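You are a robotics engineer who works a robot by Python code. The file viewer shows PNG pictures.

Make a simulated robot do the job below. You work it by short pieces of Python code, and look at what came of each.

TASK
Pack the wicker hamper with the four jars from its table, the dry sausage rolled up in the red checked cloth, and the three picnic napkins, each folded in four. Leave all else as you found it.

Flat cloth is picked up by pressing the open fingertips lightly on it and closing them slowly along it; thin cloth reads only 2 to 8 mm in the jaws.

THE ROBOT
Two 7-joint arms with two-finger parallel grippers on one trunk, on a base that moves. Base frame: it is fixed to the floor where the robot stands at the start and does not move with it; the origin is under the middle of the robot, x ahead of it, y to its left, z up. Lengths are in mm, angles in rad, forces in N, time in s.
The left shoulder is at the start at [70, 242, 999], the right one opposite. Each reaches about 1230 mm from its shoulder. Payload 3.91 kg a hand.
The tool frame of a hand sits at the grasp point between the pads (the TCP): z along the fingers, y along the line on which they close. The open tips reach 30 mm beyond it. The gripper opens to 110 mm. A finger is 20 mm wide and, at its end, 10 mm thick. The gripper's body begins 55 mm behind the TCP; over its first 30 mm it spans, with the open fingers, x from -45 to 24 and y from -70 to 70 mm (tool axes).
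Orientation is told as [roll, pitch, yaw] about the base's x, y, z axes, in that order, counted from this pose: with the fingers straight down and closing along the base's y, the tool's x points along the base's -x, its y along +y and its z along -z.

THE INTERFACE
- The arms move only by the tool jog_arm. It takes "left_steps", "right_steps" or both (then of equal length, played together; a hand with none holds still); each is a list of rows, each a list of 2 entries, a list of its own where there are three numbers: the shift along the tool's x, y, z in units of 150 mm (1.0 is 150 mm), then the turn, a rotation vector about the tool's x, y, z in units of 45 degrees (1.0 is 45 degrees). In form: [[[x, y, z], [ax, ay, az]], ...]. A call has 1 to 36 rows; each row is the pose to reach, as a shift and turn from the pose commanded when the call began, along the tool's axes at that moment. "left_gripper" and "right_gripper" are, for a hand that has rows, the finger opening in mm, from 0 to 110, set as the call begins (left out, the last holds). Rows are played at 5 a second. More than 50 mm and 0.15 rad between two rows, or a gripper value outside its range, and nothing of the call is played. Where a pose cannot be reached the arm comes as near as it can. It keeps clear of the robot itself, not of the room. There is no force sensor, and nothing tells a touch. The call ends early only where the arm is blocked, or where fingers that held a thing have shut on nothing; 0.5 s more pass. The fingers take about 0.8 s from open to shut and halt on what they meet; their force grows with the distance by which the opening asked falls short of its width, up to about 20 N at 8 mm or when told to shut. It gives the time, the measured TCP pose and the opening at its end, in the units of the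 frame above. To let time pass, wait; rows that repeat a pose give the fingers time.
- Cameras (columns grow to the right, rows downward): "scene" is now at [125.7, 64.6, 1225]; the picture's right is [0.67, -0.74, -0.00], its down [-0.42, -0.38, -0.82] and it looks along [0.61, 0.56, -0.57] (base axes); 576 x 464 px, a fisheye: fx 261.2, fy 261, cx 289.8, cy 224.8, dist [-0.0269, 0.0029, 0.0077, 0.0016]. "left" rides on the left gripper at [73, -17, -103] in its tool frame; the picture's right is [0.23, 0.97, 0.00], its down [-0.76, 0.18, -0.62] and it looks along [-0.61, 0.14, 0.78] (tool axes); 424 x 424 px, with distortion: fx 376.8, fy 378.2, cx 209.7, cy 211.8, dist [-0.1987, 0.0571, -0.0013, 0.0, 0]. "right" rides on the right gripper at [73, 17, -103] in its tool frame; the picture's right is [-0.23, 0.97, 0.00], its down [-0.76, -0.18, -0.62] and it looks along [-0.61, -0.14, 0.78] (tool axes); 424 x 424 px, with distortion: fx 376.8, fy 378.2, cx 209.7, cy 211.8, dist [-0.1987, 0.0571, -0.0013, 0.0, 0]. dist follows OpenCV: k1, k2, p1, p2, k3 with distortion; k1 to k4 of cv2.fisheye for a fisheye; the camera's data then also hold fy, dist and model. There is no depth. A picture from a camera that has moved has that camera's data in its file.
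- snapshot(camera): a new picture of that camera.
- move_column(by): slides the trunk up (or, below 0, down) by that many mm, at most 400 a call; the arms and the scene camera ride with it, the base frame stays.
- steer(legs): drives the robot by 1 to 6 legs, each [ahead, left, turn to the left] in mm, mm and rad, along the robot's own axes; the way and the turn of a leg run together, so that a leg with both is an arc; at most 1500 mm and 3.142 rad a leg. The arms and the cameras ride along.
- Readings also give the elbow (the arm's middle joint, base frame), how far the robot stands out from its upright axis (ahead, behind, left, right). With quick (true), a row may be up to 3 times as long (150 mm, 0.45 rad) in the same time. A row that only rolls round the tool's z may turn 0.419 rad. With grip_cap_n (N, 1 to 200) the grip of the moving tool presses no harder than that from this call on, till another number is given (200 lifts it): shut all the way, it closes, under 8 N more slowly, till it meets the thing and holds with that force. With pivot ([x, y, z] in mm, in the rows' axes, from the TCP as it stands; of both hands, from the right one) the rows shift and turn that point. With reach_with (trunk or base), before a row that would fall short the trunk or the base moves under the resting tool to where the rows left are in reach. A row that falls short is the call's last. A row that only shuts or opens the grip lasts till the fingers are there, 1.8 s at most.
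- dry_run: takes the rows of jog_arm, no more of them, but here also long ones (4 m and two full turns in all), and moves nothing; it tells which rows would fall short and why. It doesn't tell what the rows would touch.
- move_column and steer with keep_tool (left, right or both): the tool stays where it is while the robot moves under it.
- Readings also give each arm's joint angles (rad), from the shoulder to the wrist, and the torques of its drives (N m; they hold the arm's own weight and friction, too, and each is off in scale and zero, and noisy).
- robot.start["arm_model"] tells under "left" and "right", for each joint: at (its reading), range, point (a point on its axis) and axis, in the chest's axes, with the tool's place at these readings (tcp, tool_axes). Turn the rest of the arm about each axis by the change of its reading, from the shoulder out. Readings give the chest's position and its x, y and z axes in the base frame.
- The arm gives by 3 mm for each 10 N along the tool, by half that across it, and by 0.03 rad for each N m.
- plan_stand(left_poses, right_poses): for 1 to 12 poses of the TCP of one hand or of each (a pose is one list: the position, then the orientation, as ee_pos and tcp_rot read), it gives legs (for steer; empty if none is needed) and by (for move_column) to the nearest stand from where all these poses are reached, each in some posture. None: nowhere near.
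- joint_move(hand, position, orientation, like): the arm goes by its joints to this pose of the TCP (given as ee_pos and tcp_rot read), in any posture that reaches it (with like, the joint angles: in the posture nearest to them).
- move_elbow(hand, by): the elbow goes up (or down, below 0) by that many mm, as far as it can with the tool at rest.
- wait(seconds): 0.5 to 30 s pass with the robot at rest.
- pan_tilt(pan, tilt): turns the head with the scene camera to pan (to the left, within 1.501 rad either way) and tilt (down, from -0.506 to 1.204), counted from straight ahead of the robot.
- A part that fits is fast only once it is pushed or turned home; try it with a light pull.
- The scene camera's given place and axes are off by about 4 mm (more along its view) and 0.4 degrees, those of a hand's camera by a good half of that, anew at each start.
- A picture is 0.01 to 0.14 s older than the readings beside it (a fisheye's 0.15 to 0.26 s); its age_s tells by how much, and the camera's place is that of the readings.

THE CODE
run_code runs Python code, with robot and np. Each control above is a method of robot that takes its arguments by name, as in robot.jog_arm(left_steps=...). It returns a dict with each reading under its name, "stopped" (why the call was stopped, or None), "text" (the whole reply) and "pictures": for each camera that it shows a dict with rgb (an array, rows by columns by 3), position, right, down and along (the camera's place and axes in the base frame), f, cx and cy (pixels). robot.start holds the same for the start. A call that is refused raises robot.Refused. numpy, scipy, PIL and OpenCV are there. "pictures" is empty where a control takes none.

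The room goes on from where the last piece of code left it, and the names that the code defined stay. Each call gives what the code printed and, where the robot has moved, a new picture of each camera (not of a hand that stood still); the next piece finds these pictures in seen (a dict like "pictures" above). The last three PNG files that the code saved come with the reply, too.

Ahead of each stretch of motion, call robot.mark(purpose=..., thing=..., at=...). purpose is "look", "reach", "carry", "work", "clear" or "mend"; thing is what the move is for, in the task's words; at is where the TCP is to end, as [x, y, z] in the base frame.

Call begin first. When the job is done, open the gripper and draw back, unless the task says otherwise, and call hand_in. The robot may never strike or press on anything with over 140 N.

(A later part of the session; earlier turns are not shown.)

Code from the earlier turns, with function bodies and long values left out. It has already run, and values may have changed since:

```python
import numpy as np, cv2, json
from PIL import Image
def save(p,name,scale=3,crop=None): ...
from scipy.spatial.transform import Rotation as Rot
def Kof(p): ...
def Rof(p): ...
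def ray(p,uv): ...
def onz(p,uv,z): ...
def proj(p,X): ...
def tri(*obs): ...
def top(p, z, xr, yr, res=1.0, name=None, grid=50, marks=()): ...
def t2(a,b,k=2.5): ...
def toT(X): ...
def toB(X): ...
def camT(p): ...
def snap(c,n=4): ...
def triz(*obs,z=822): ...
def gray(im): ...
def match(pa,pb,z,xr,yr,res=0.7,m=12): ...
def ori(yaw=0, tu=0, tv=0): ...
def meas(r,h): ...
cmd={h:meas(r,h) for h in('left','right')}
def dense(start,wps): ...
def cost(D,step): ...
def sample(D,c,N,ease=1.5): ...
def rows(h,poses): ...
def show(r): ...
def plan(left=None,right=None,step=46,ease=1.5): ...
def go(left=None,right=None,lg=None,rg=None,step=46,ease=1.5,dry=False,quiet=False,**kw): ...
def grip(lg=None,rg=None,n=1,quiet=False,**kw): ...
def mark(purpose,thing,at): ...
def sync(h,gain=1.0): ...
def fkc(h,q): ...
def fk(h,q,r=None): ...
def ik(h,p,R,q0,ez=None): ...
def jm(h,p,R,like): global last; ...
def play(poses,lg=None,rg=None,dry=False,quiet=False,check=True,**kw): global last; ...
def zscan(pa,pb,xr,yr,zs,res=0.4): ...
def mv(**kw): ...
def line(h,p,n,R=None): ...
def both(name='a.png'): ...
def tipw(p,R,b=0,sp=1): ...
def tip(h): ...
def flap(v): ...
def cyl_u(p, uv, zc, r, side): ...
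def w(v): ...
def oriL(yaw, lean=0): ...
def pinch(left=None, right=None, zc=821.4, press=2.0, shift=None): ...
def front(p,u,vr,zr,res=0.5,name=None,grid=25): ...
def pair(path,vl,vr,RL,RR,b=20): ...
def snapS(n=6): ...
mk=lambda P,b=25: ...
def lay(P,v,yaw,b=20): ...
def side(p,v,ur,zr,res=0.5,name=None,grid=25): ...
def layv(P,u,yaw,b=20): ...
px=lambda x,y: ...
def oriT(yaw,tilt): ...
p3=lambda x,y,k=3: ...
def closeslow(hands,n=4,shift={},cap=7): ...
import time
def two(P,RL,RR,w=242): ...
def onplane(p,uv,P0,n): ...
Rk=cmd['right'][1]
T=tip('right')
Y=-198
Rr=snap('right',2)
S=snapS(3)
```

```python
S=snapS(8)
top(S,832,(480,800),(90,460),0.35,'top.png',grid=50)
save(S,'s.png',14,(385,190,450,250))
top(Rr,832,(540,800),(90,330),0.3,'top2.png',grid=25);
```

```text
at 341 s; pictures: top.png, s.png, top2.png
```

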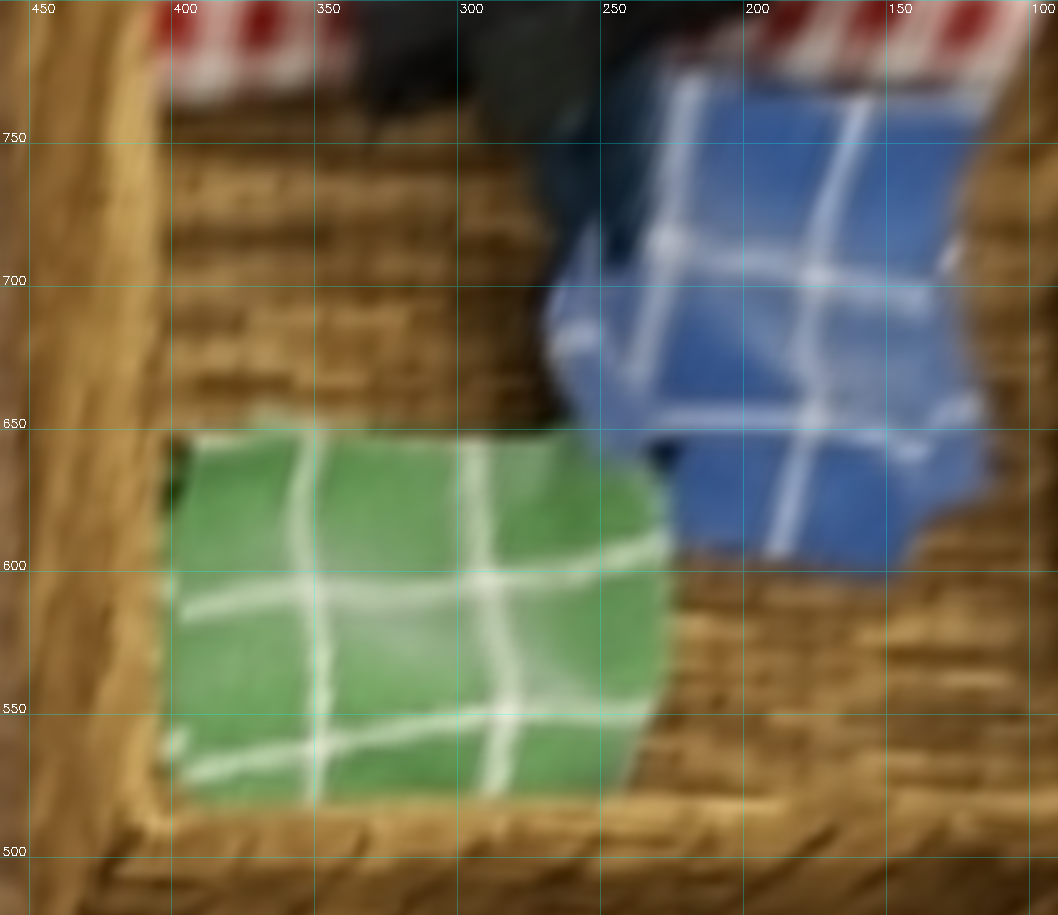

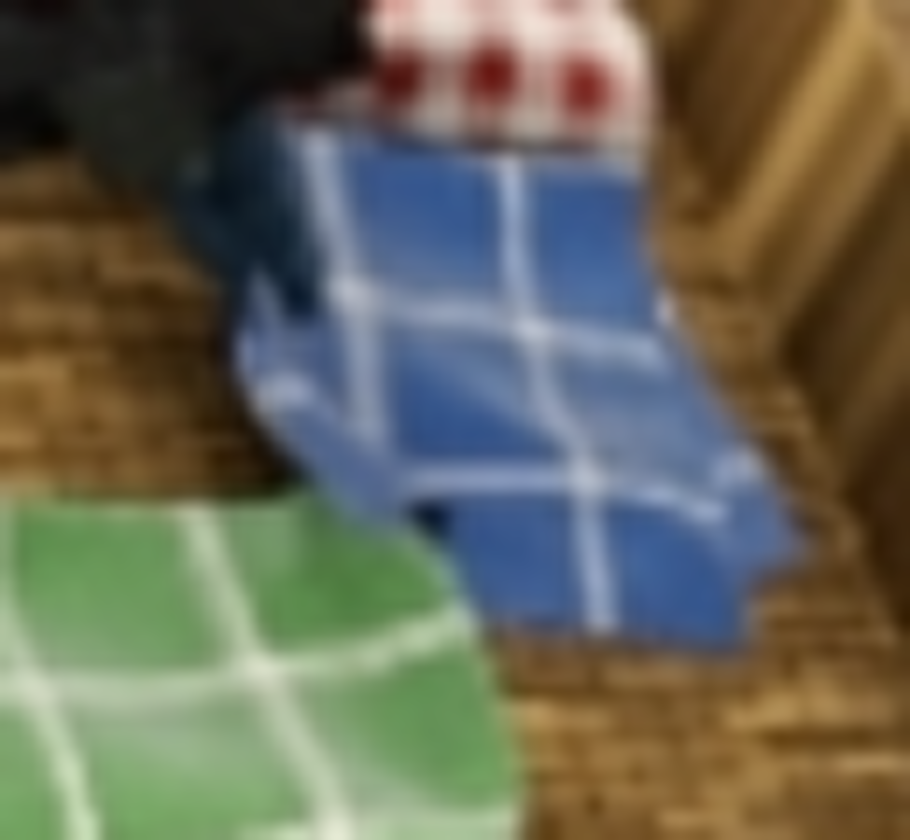

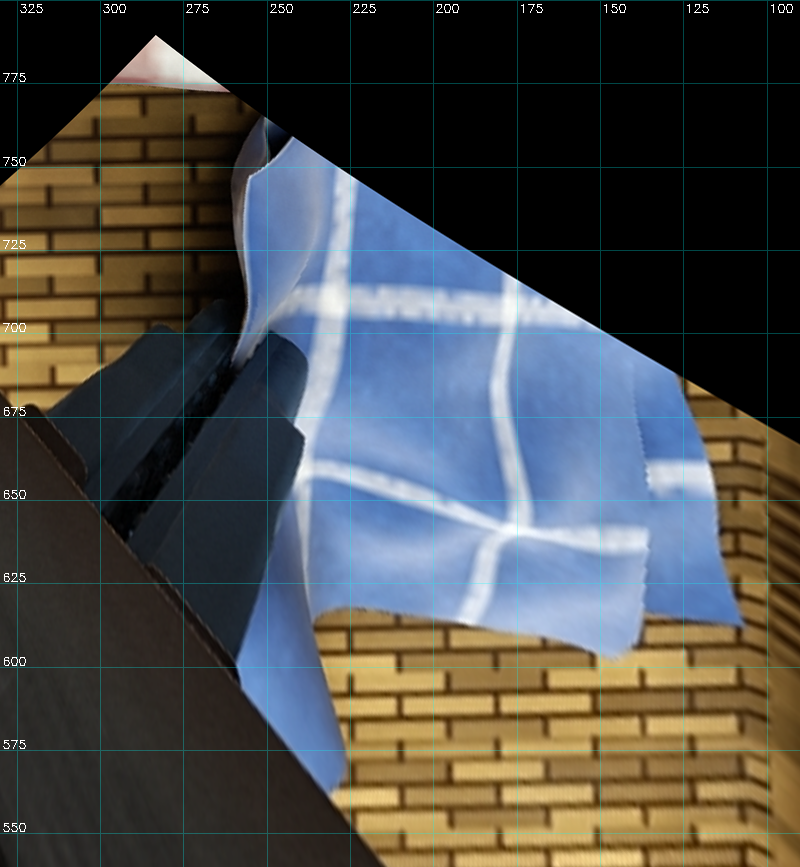

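```python
mark('mend','blue napkin',(712,295,868))
go(right=[tipw((702,256,890),oriT(Y,34),12),tipw((705,272,885),oriT(Y,40),10),tipw((706,278,846),oriT(Y,42))],step=18)
Rr=snap('right',2); save(Rr,'r.png',2,(0,0,424,300))
S=snapS(6)
top(S,832,(480,800),(90,460),0.35,'top.png',grid=50);
```

```text
left pos [ 808.5 1076.5 1039.7] err [-1.5  1.5 -0.3] rerr [-0.005  0.002  0.004] w 35.9 q [1.89, 0.96, -2.13, 1.7, 1.72, -1.25, 0.67] elb [ 400. 1344. 1387.]
right pos [712.7 297.1 868.2] err [ 0.5  0.  -0.1] rerr [ 0.001 -0.003 -0.001] w 2.5 q [1.47, 0.81, -1.98, 1.74, -1.93, 1.81, 1.33] elb [ 465.   67. 1244.]
stopped None clock 342.9
at 343 s; pictures: scene, right, r.png, top.png
```

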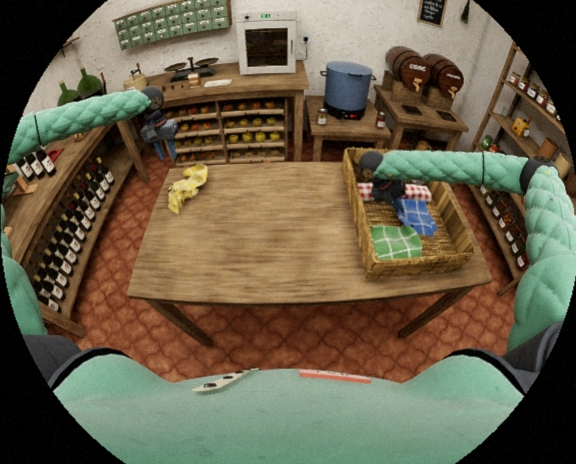

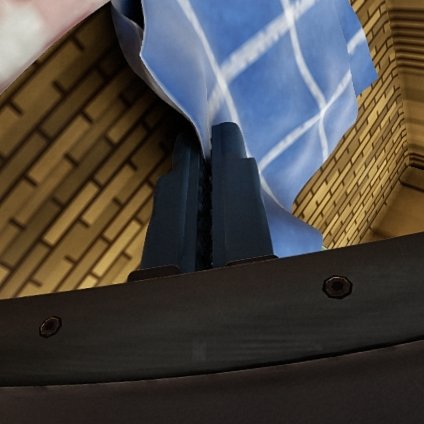

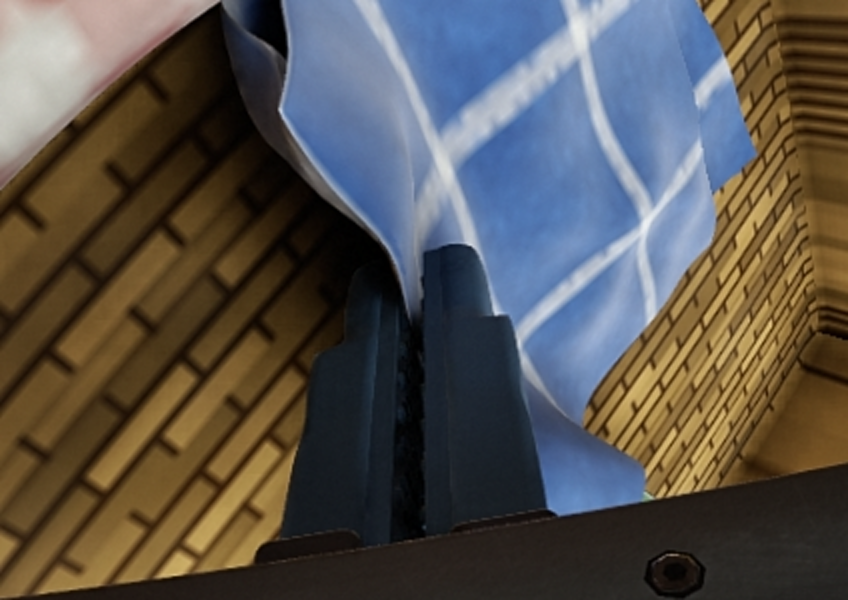

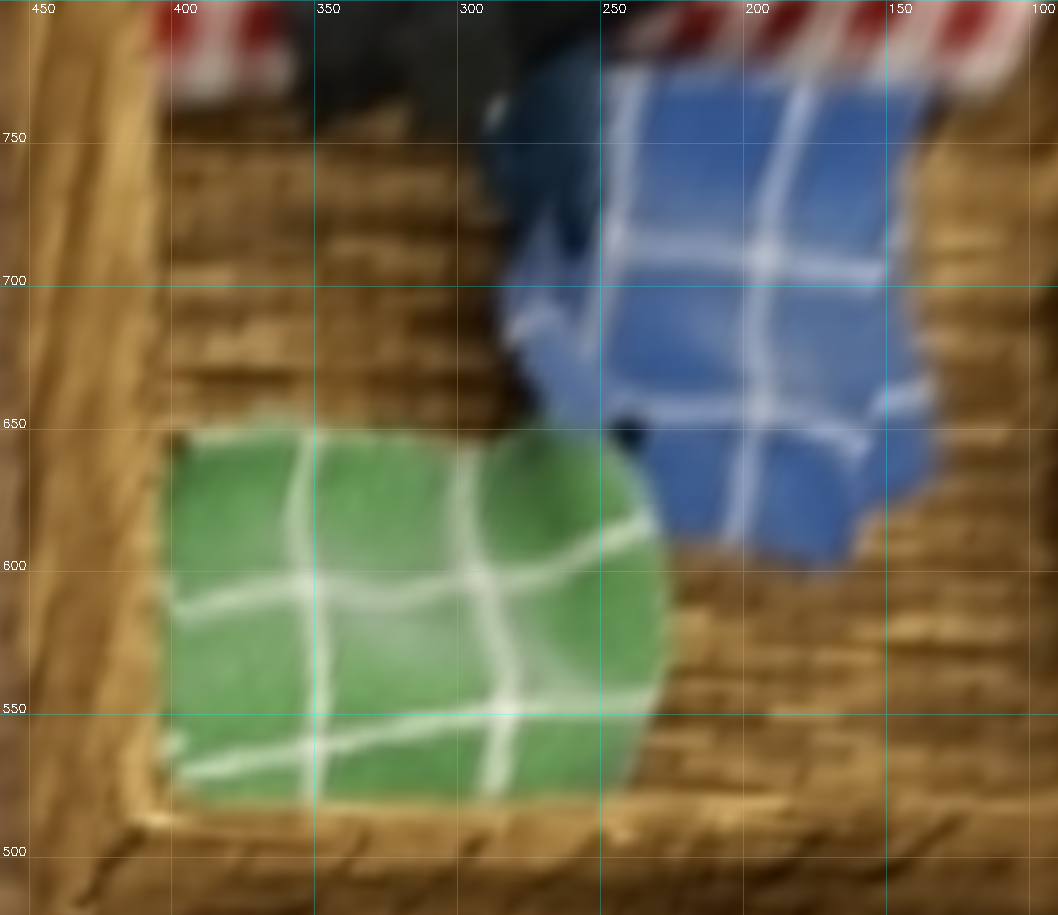

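```python
def Rlay(yaw,tilt,lean):
    Rz=Rot.from_euler('z',yaw,degrees=True).as_matrix()
    return Rz@Rot.from_euler('x',tilt,degrees=True).as_matrix()@oriL(0,lean)
print(Rlay(-98,35,10).round(2), oriT(-98,35).round(2))
mark('mend','blue napkin',(746,190,1020))
go(right=[tipw((700,245,900),oriT(Y,25),25),tipw((685,205,1040),oriT(Y+10,0),30),tipw((725,200,1040),Rlay(-110,0,8),25),tipw((745,190,992),Rlay(-98,0,10))],step=32)
time.sleep(0.8)
Rr=snap('right',2); save(Rr,'r.png',2,(0,0,424,300))
S=snapS(4)
save(S,'s.png',6,(320,130,480,290))
```

```text
[[ 0.24  0.81  0.54]
 [ 0.96 -0.11 -0.25]
 [-0.14  0.57 -0.81]] [[ 0.14  0.81  0.57]
 [ 0.99 -0.11 -0.08]
 [ 0.    0.57 -0.82]]
left pos [ 808.6 1075.2 1040.1] err [-1.4  0.2  0.1] rerr [-0.003  0.002  0.004] w 35.9 q [1.89, 0.96, -2.13, 1.7, 1.72, -1.25, 0.67] elb [ 400. 1344. 1385.]
right pos [ 745.7  195.7 1021.1] err [-0.   0.5 -0.4] rerr [-0.005  0.003 -0.002] w 2.5 q [1.62, 1.14, -1.79, 1.8, -1.72, 1.52, -0.76] elb [ 328.  -42. 1303.]
stopped None clock 348.0
at 349 s; pictures: scene, right, r.png, s.png
```

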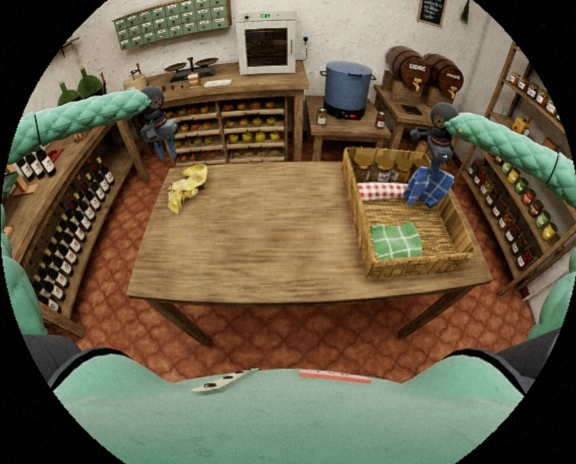

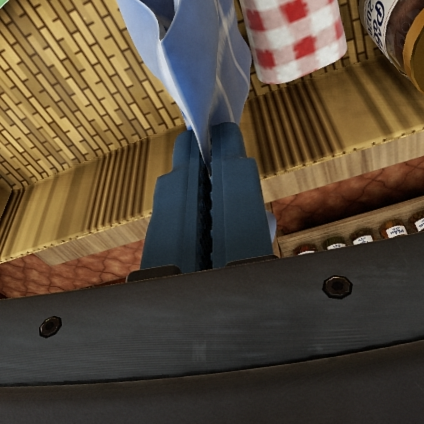

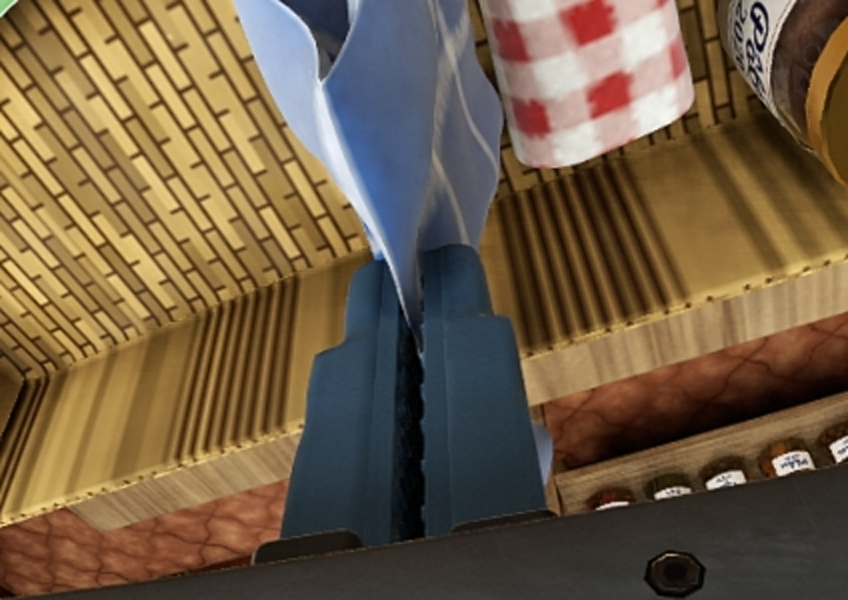

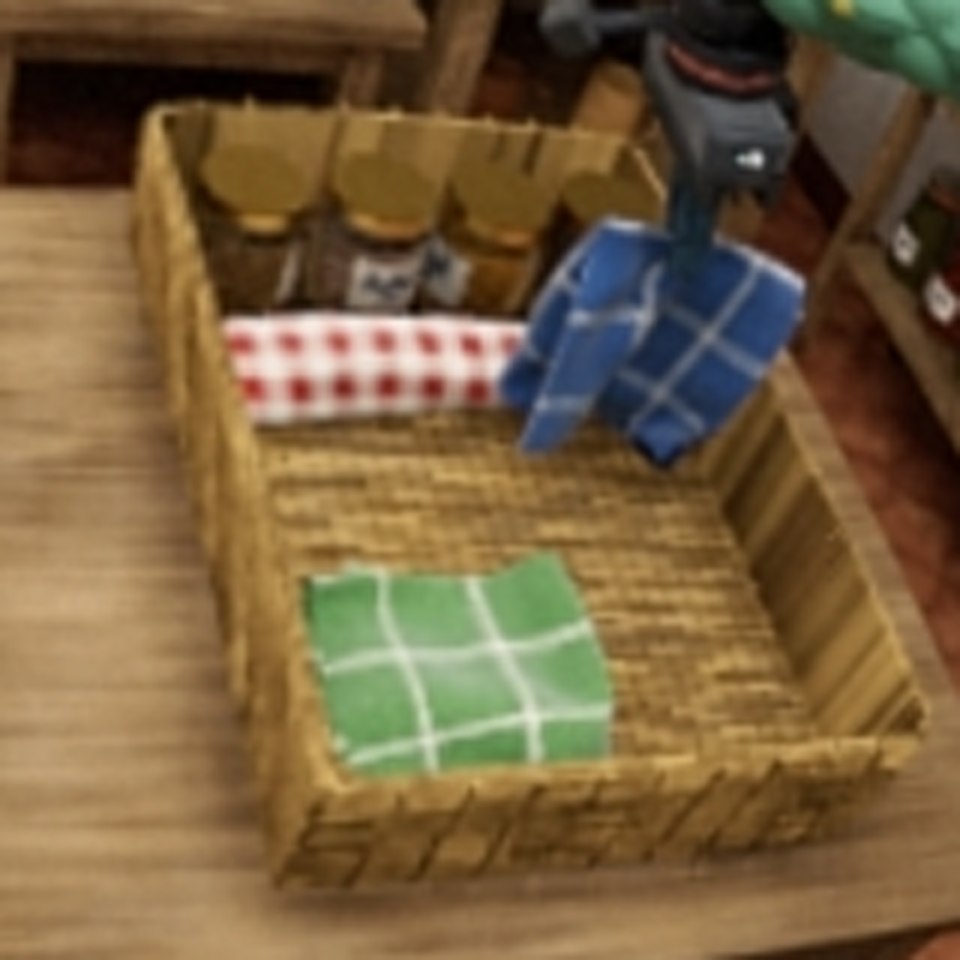

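```python
Rk=ori(-98); T=tip('right')
for nm,(x,y) in dict(foldtop=(612,222),opentop=(800,278),openbot=(665,465),foldbot_far=(500,392),foldbot_near=(528,452),tip=(682,280)).items():
    uv=(320+(x+.5)/6-.5,130+(y+.5)/6-.5)
    for off in (15,0,-20,-45):
        X=onplane(S,uv,T+off*Rk[:,1],Rk[:,1]); print(nm,(Rk.T@(X-T)).round(),end='   ')
    print()
save(Rr,'r.png',4,(60,0,330,160))
```

```text
foldtop [34. 15. -9.]   foldtop [ 42.  -0. -20.]   foldtop [ 52. -20. -35.]   foldtop [ 65. -45. -53.]   
opentop [-103.   15.    5.]   opentop [-92.  -0.  -6.]   opentop [-77. -20. -21.]   opentop [-59. -45. -40.]   
openbot [-78.  15. 177.]   openbot [-68.  -0. 162.]   openbot [-54. -20. 142.]   openbot [-37. -45. 118.]   
foldbot_far [ 59.  15. 134.]   foldbot_far [ 66.  -0. 120.]   foldbot_far [ 76. -20. 101.]   foldbot_far [ 88. -45.  78.]   
foldbot_near [ 23.  15. 183.]   foldbot_near [ 31.  -0. 167.]   foldbot_near [ 42. -20. 147.]   foldbot_near [ 55. -45. 122.]   
tip [-25.  15.  23.]   tip [-16.  -0.  12.]   tip [ -4. -20.  -4.]   tip [ 11. -45. -23.]
at 349 s; pictures: r.png
```

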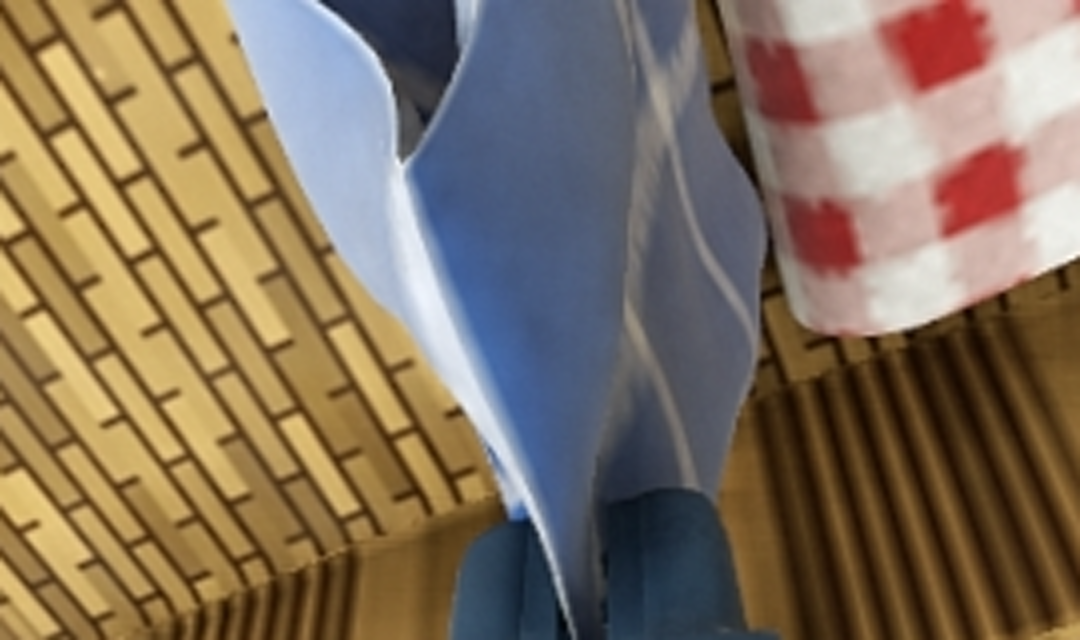

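```python
Y=-82
mark('carry','blue napkin',(659,215,870))
go(right=[tipw((715,190,1018),Rlay(-95,0,10),25),tipw((530,190,1018),Rlay(Y,0,10),25),tipw((508,190,985),Rlay(Y,0,10),0,0.6)],step=36,quiet=True)
time.sleep(0.6)
S=snapS(2)
save(S,'s0.png',5,(320,130,500,290))
go(right=[tipw((528,193,952),Rlay(Y,-6,10),20),tipw((612,205,876),Rlay(Y,-26,10),20),tipw((643,209,845),Rlay(Y,-36,10))],step=22)
Rr=snap('right',2); save(Rr,'r.png',2,(0,0,424,300))
S=snapS(4)
top(S,832,(470,800),(90,460),0.4,'top.png',grid=50);
```

```text
left pos [ 808.5 1075.7 1040.1] err [-1.5  0.7  0.1] rerr [-0.005  0.002  0.004] w 35.9 q [1.89, 0.96, -2.13, 1.7, 1.72, -1.25, 0.67] elb [ 400. 1344. 1386.]
right pos [660.  215.6 869.2] err [ 0.6 -0.9  0.3] rerr [-0.004 -0.002 -0.005] w 2.5 q [1.46, 1.0, -1.93, 1.67, -1.52, 1.74, -1.08] elb [ 390.    0. 1248.]
stopped None clock 355.7
at 356 s; pictures: scene, right, s0.png, r.png, top.png
```

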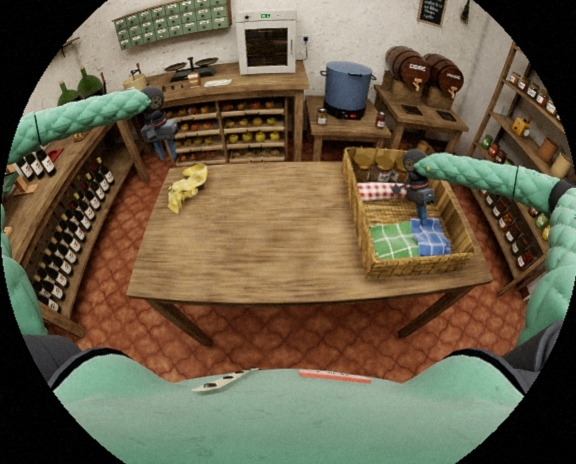

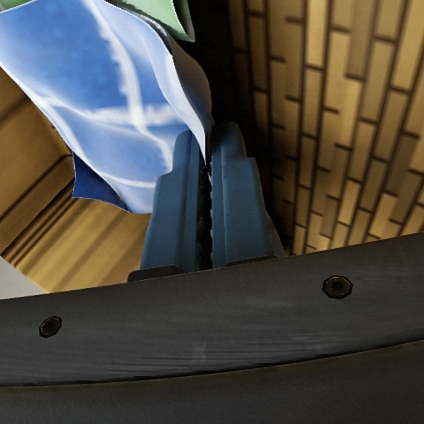

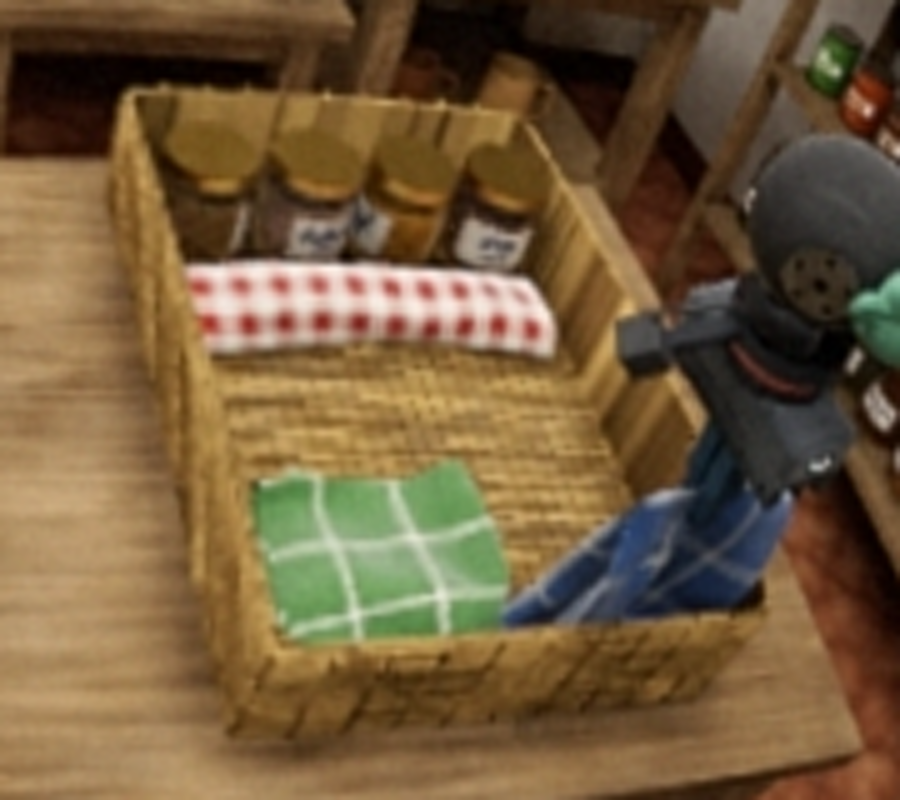

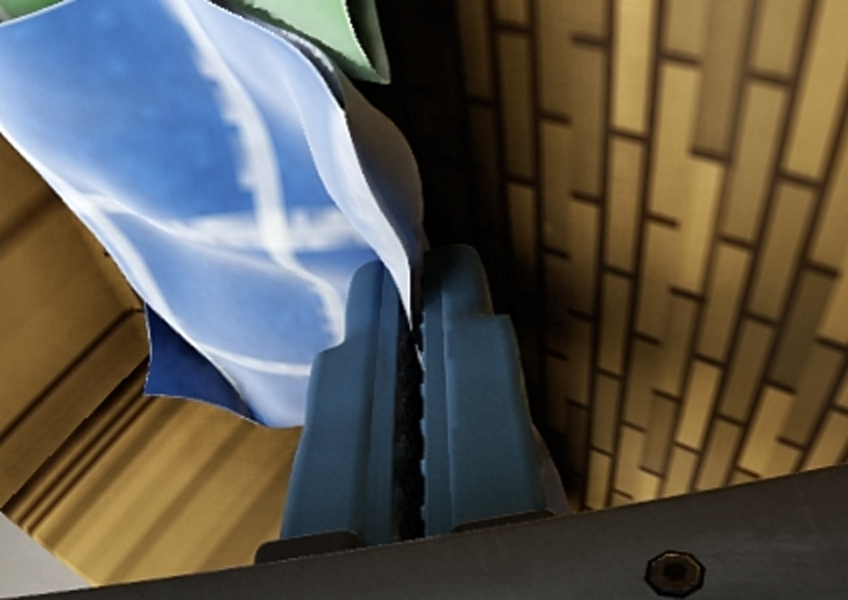

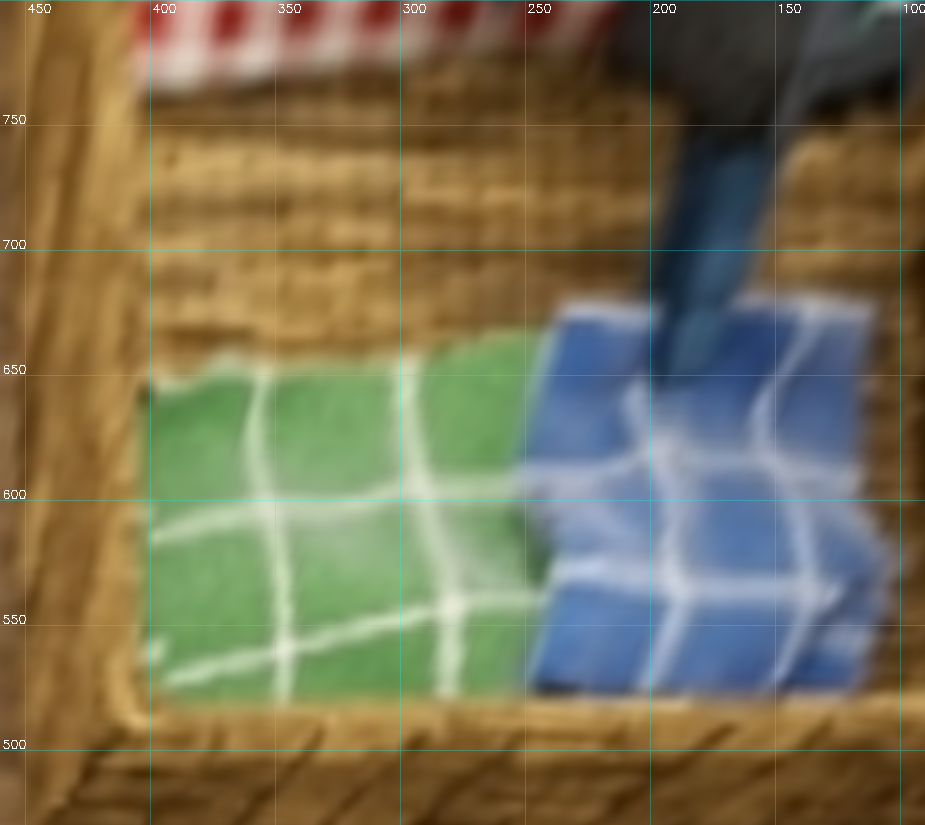

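```python
mark('clear','blue napkin',(640,240,1000))
grip(rg=16,quiet=True)
Rt=cmd['right'][1]; T=tip('right')
go(right=[tipw(T-24*Rt[:,2]+[0,0,4],Rt,10,0.6),tipw((660,220,915),Rlay(-100,-20,5),20),tipw((640,235,970),ori(-165))],step=36)
Rr=snap('right',3); save(Rr,'r.png',3,(0,0,424,300))
S=snapS(6)
top(S,832,(470,800),(90,460),0.4,'top.png',grid=50)
top(Rr,832,(470,720),(90,460),0.4,'top2.png',grid=50);
```

```text
left pos [ 808.6 1075.1 1040.2] err [-1.4  0.1  0.2] rerr [-0.003  0.002  0.004] w 35.9 q [1.89, 0.96, -2.13, 1.7, 1.72, -1.25, 0.67] elb [ 401. 1343. 1386.]
right pos [ 639.1  235.2 1000.3] err [-0.9  0.2  0.3] rerr [-0.001  0.002  0.002] w 15.5 q [1.56, 1.3, -1.77, 2.06, -1.68, 1.39, 0.5] elb [ 249.  -76. 1290.]
stopped None clock 360.5
at 361 s; pictures: scene, right, r.png, top.png, top2.png
```

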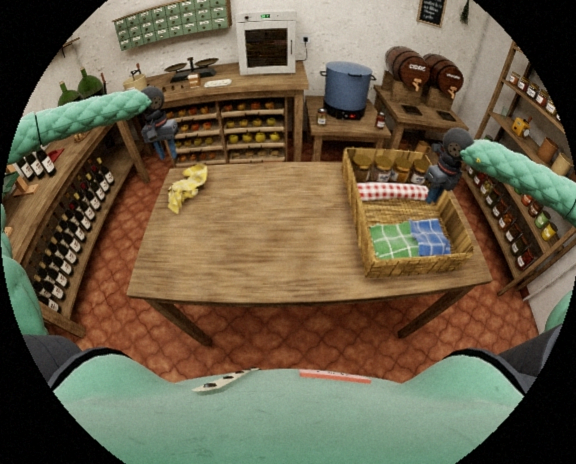

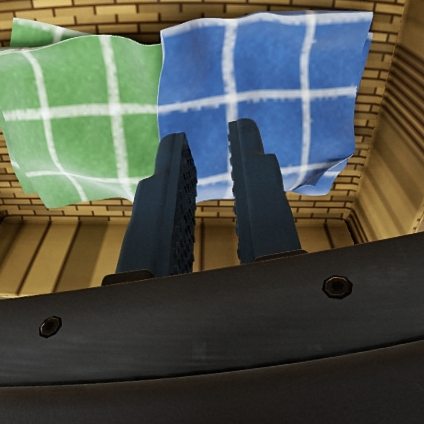

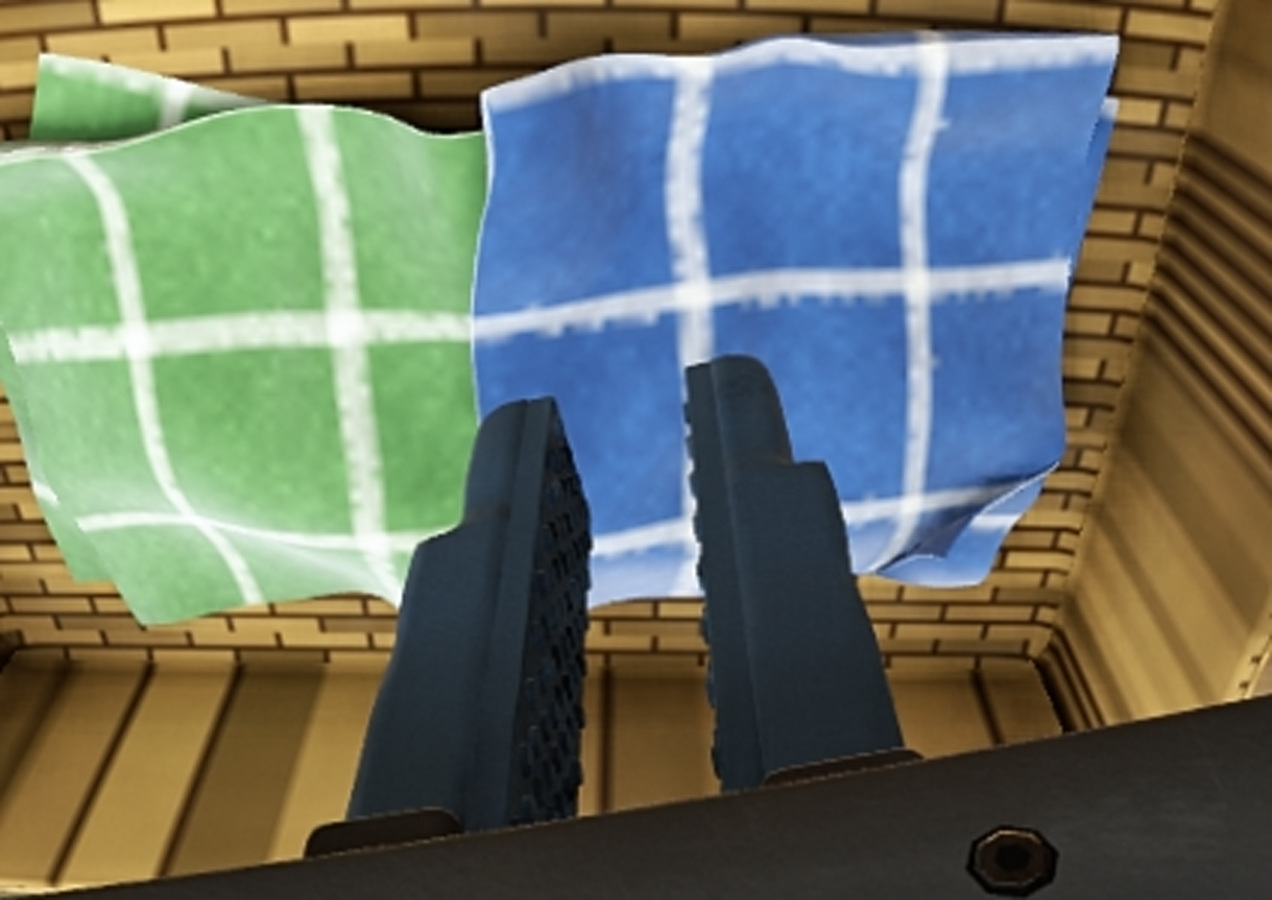

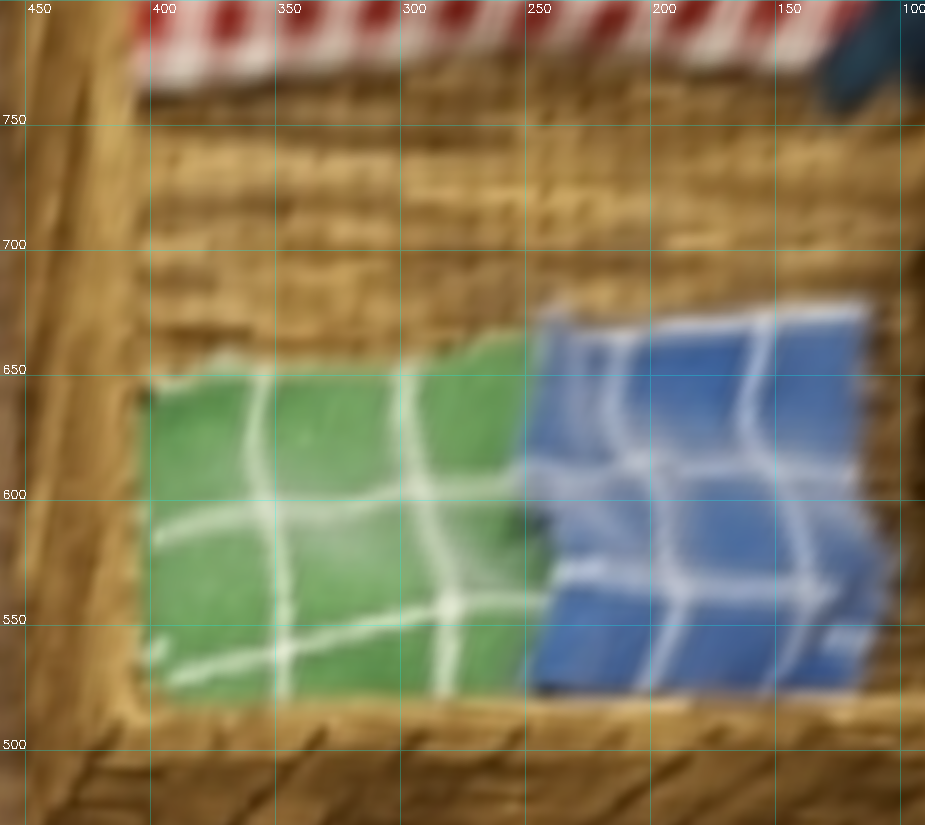

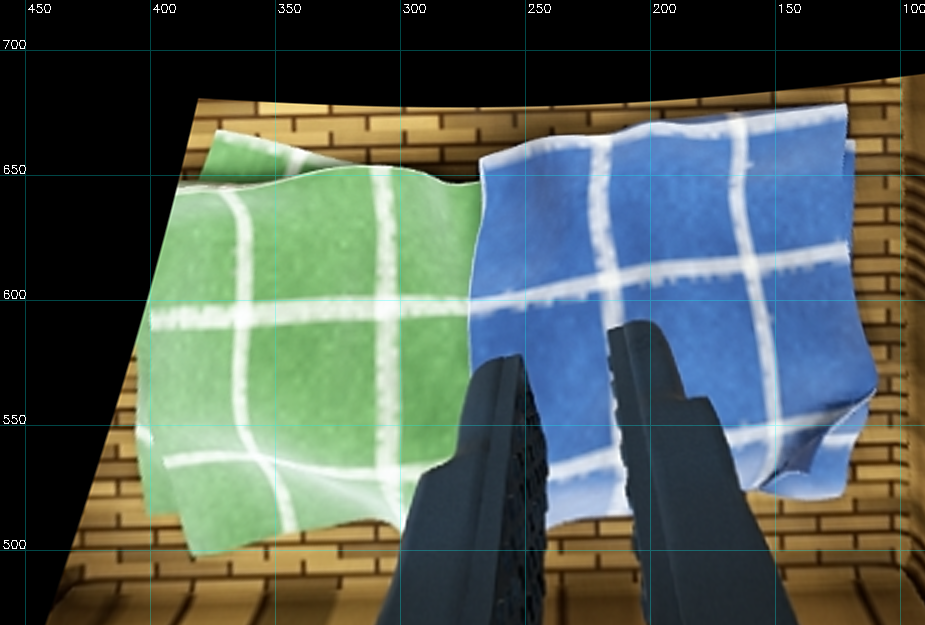

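```python
def tri2(pa,a,pb,b,z=832): return tri((pa,tuple(proj(pa,[a[0],a[1],z]))),(pb,tuple(proj(pb,[b[0],b[1],z]))))
for nm,a,b in [('b1',(613,200),(609,215)),('b2',(613,158),(615,161)),('b3',(565,187),(540,212)),('b4',(563,137),(548,150)),('bc',(678,237),(656,268)),('bc2',(678,113),(678,122)),('bedge',(612,255),(597,273)),
   ('g1',(604,295),(597,306)),('g2',(557,280),(531,304)),('g3',(595,355),(594,364)),('g4',(540,347),(537,357)),('g5',(655,298),(653,308)),('g6',(651,354),(644,368))]:
    print(nm,tri2(S,a,Rr,b))
```

```text
b1 (array([609. , 211. , 839.8]), [5.3, 5.3])
b2 (array([613.8, 159.2, 831.1]), [1.6, 1.6])
b3 (array([551.3, 209.4, 854.8]), [5.3, 5.3])
b4 (array([554.5, 151.4, 845.4]), [2.9, 2.9])
bc (array([658.5, 260.1, 859.9]), [5.8, 5.8])
bc2 (array([676.7, 118.9, 833.8]), [3.7, 3.7])
bedge (array([602. , 268.1, 848.1]), [3.3, 3.3])
g1 (array([599.3, 301.9, 840.6]), [2.4, 2.4])
g2 (array([544.2, 296. , 854.3]), [3.0, 3.0])
g3 (array([594.1, 359.4, 836.4]), [3.1, 3.1])
g4 (array([538.6, 352.2, 837.3]), [3.1, 3.1])
g5 (array([652.4, 303.8, 838.1]), [3.2, 3.2])
g6 (array([645.1, 360.7, 842.5]), [2.7, 2.7])
at 361 s; pictures: none, as the robot has not moved
```

```python
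mark('work','folded napkins',(600,262,864))
Rk=ori(-90)
go(right=[tipw((600,262,890),Rk,15),tipw((600,262,850),Rk,0,0.6),tipw((600,262,834),Rk,0,0.25)],rg=82)
Rr=snap('right',2); save(Rr,'r0.png',2,(0,0,424,300))
S=snapS(4)
top(S,832,(470,800),(90,460),0.4,'top.png',grid=50);
```

```text
left pos [ 808.6 1075.3 1040. ] err [-1.4  0.3  0. ] rerr [-0.005  0.002  0.004] w 35.9 q [1.89, 0.96, -2.13, 1.7, 1.72, -1.25, 0.67] elb [ 401. 1343. 1385.]
right pos [599.5 261.6 864.5] err [-0.5 -0.4  0.5] rerr [-0.    -0.002 -0.003] w 81.9 q [1.43, 1.25, -1.91, 2.07, -1.86, 1.18, -0.69] elb [ 269.  -67. 1257.]
stopped None clock 363.9
at 364 s; pictures: scene, right, r0.png, top.png
```

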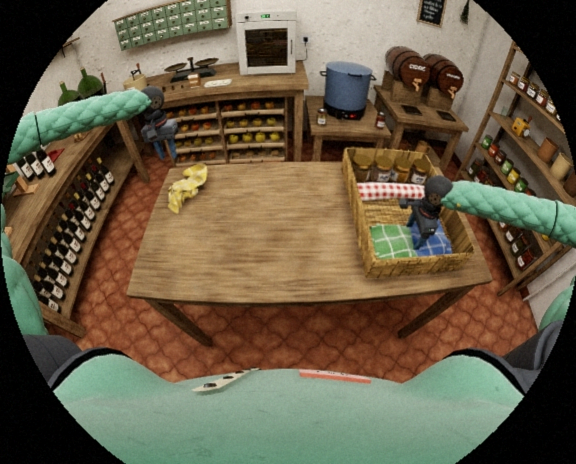

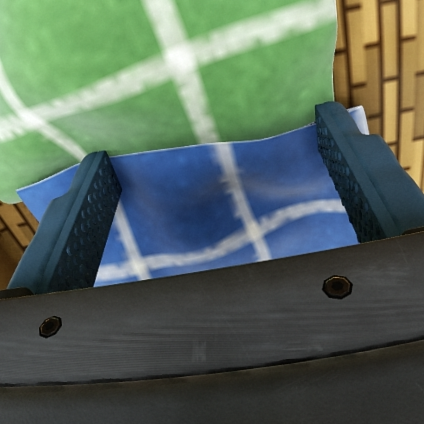

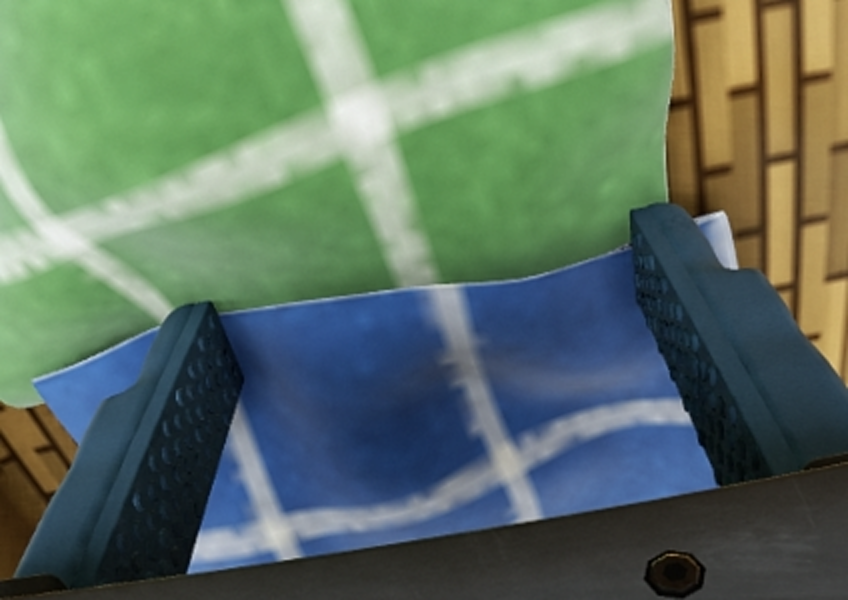

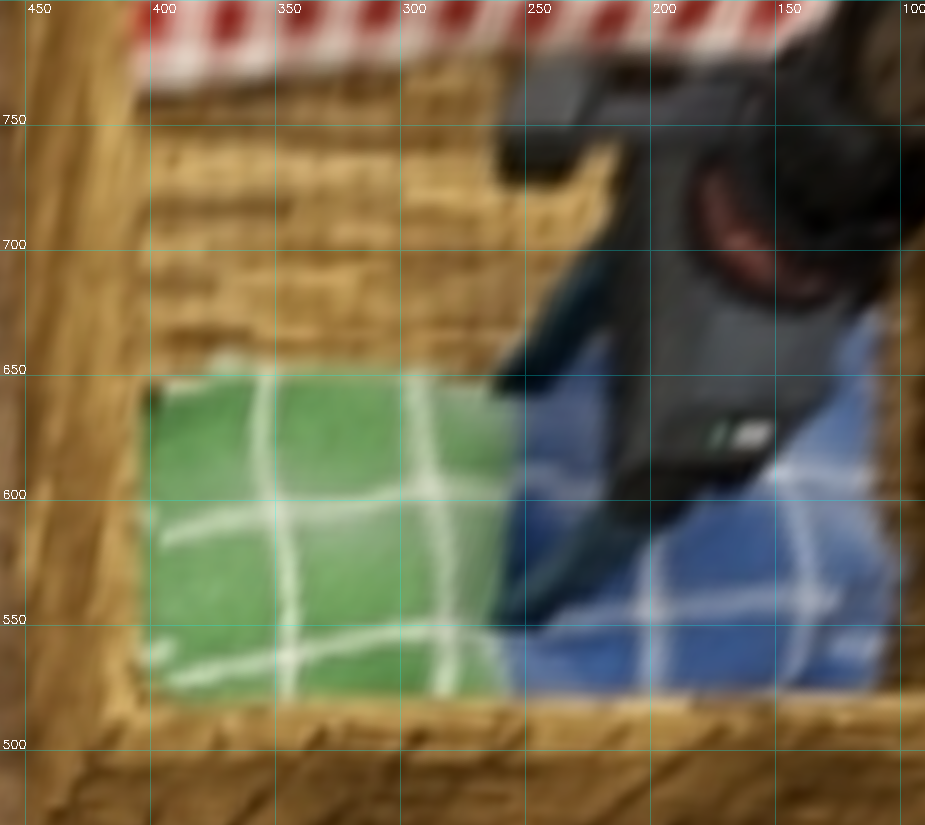

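```python
mark('clear','folded napkins',(640,560,1080))
go(right=[tipw((600,262,900),Rk,20,0.8),tipw((615,330,1020),Rk,50),tipw((650,560,1050),ori(-120))],rg=None)
S=snapS(8); L=snap('left',4)
top(S,832,(470,800),(90,460),0.4,'top.png',grid=50)
a=top(S,828,(690,1010),(960,1210),0.4,grid=50); b=top(L,828,(690,1010),(960,1210),0.4,grid=50)
Image.fromarray(np.hstack([a,b])).save('y.png')
save(L,'l.png',5,(70,0,310,210))
```

```text
left pos [ 808.5 1076.8 1039.6] err [-1.5  1.8 -0.4] rerr [-0.005  0.002  0.004] w 35.9 q [1.9, 0.96, -2.13, 1.7, 1.72, -1.25, 0.67] elb [ 399. 1344. 1384.]
right pos [ 651.   560.7 1079.9] err [ 1.   0.7 -0.1] rerr [-0.004  0.002  0.002] w 81.9 q [1.67, 0.76, -1.72, 2.1, -1.56, 1.46, 0.28] elb [ 485.   87. 1330.]
stopped None clock 367.3
at 367 s; pictures: scene, right, top.png, y.png, l.png
```

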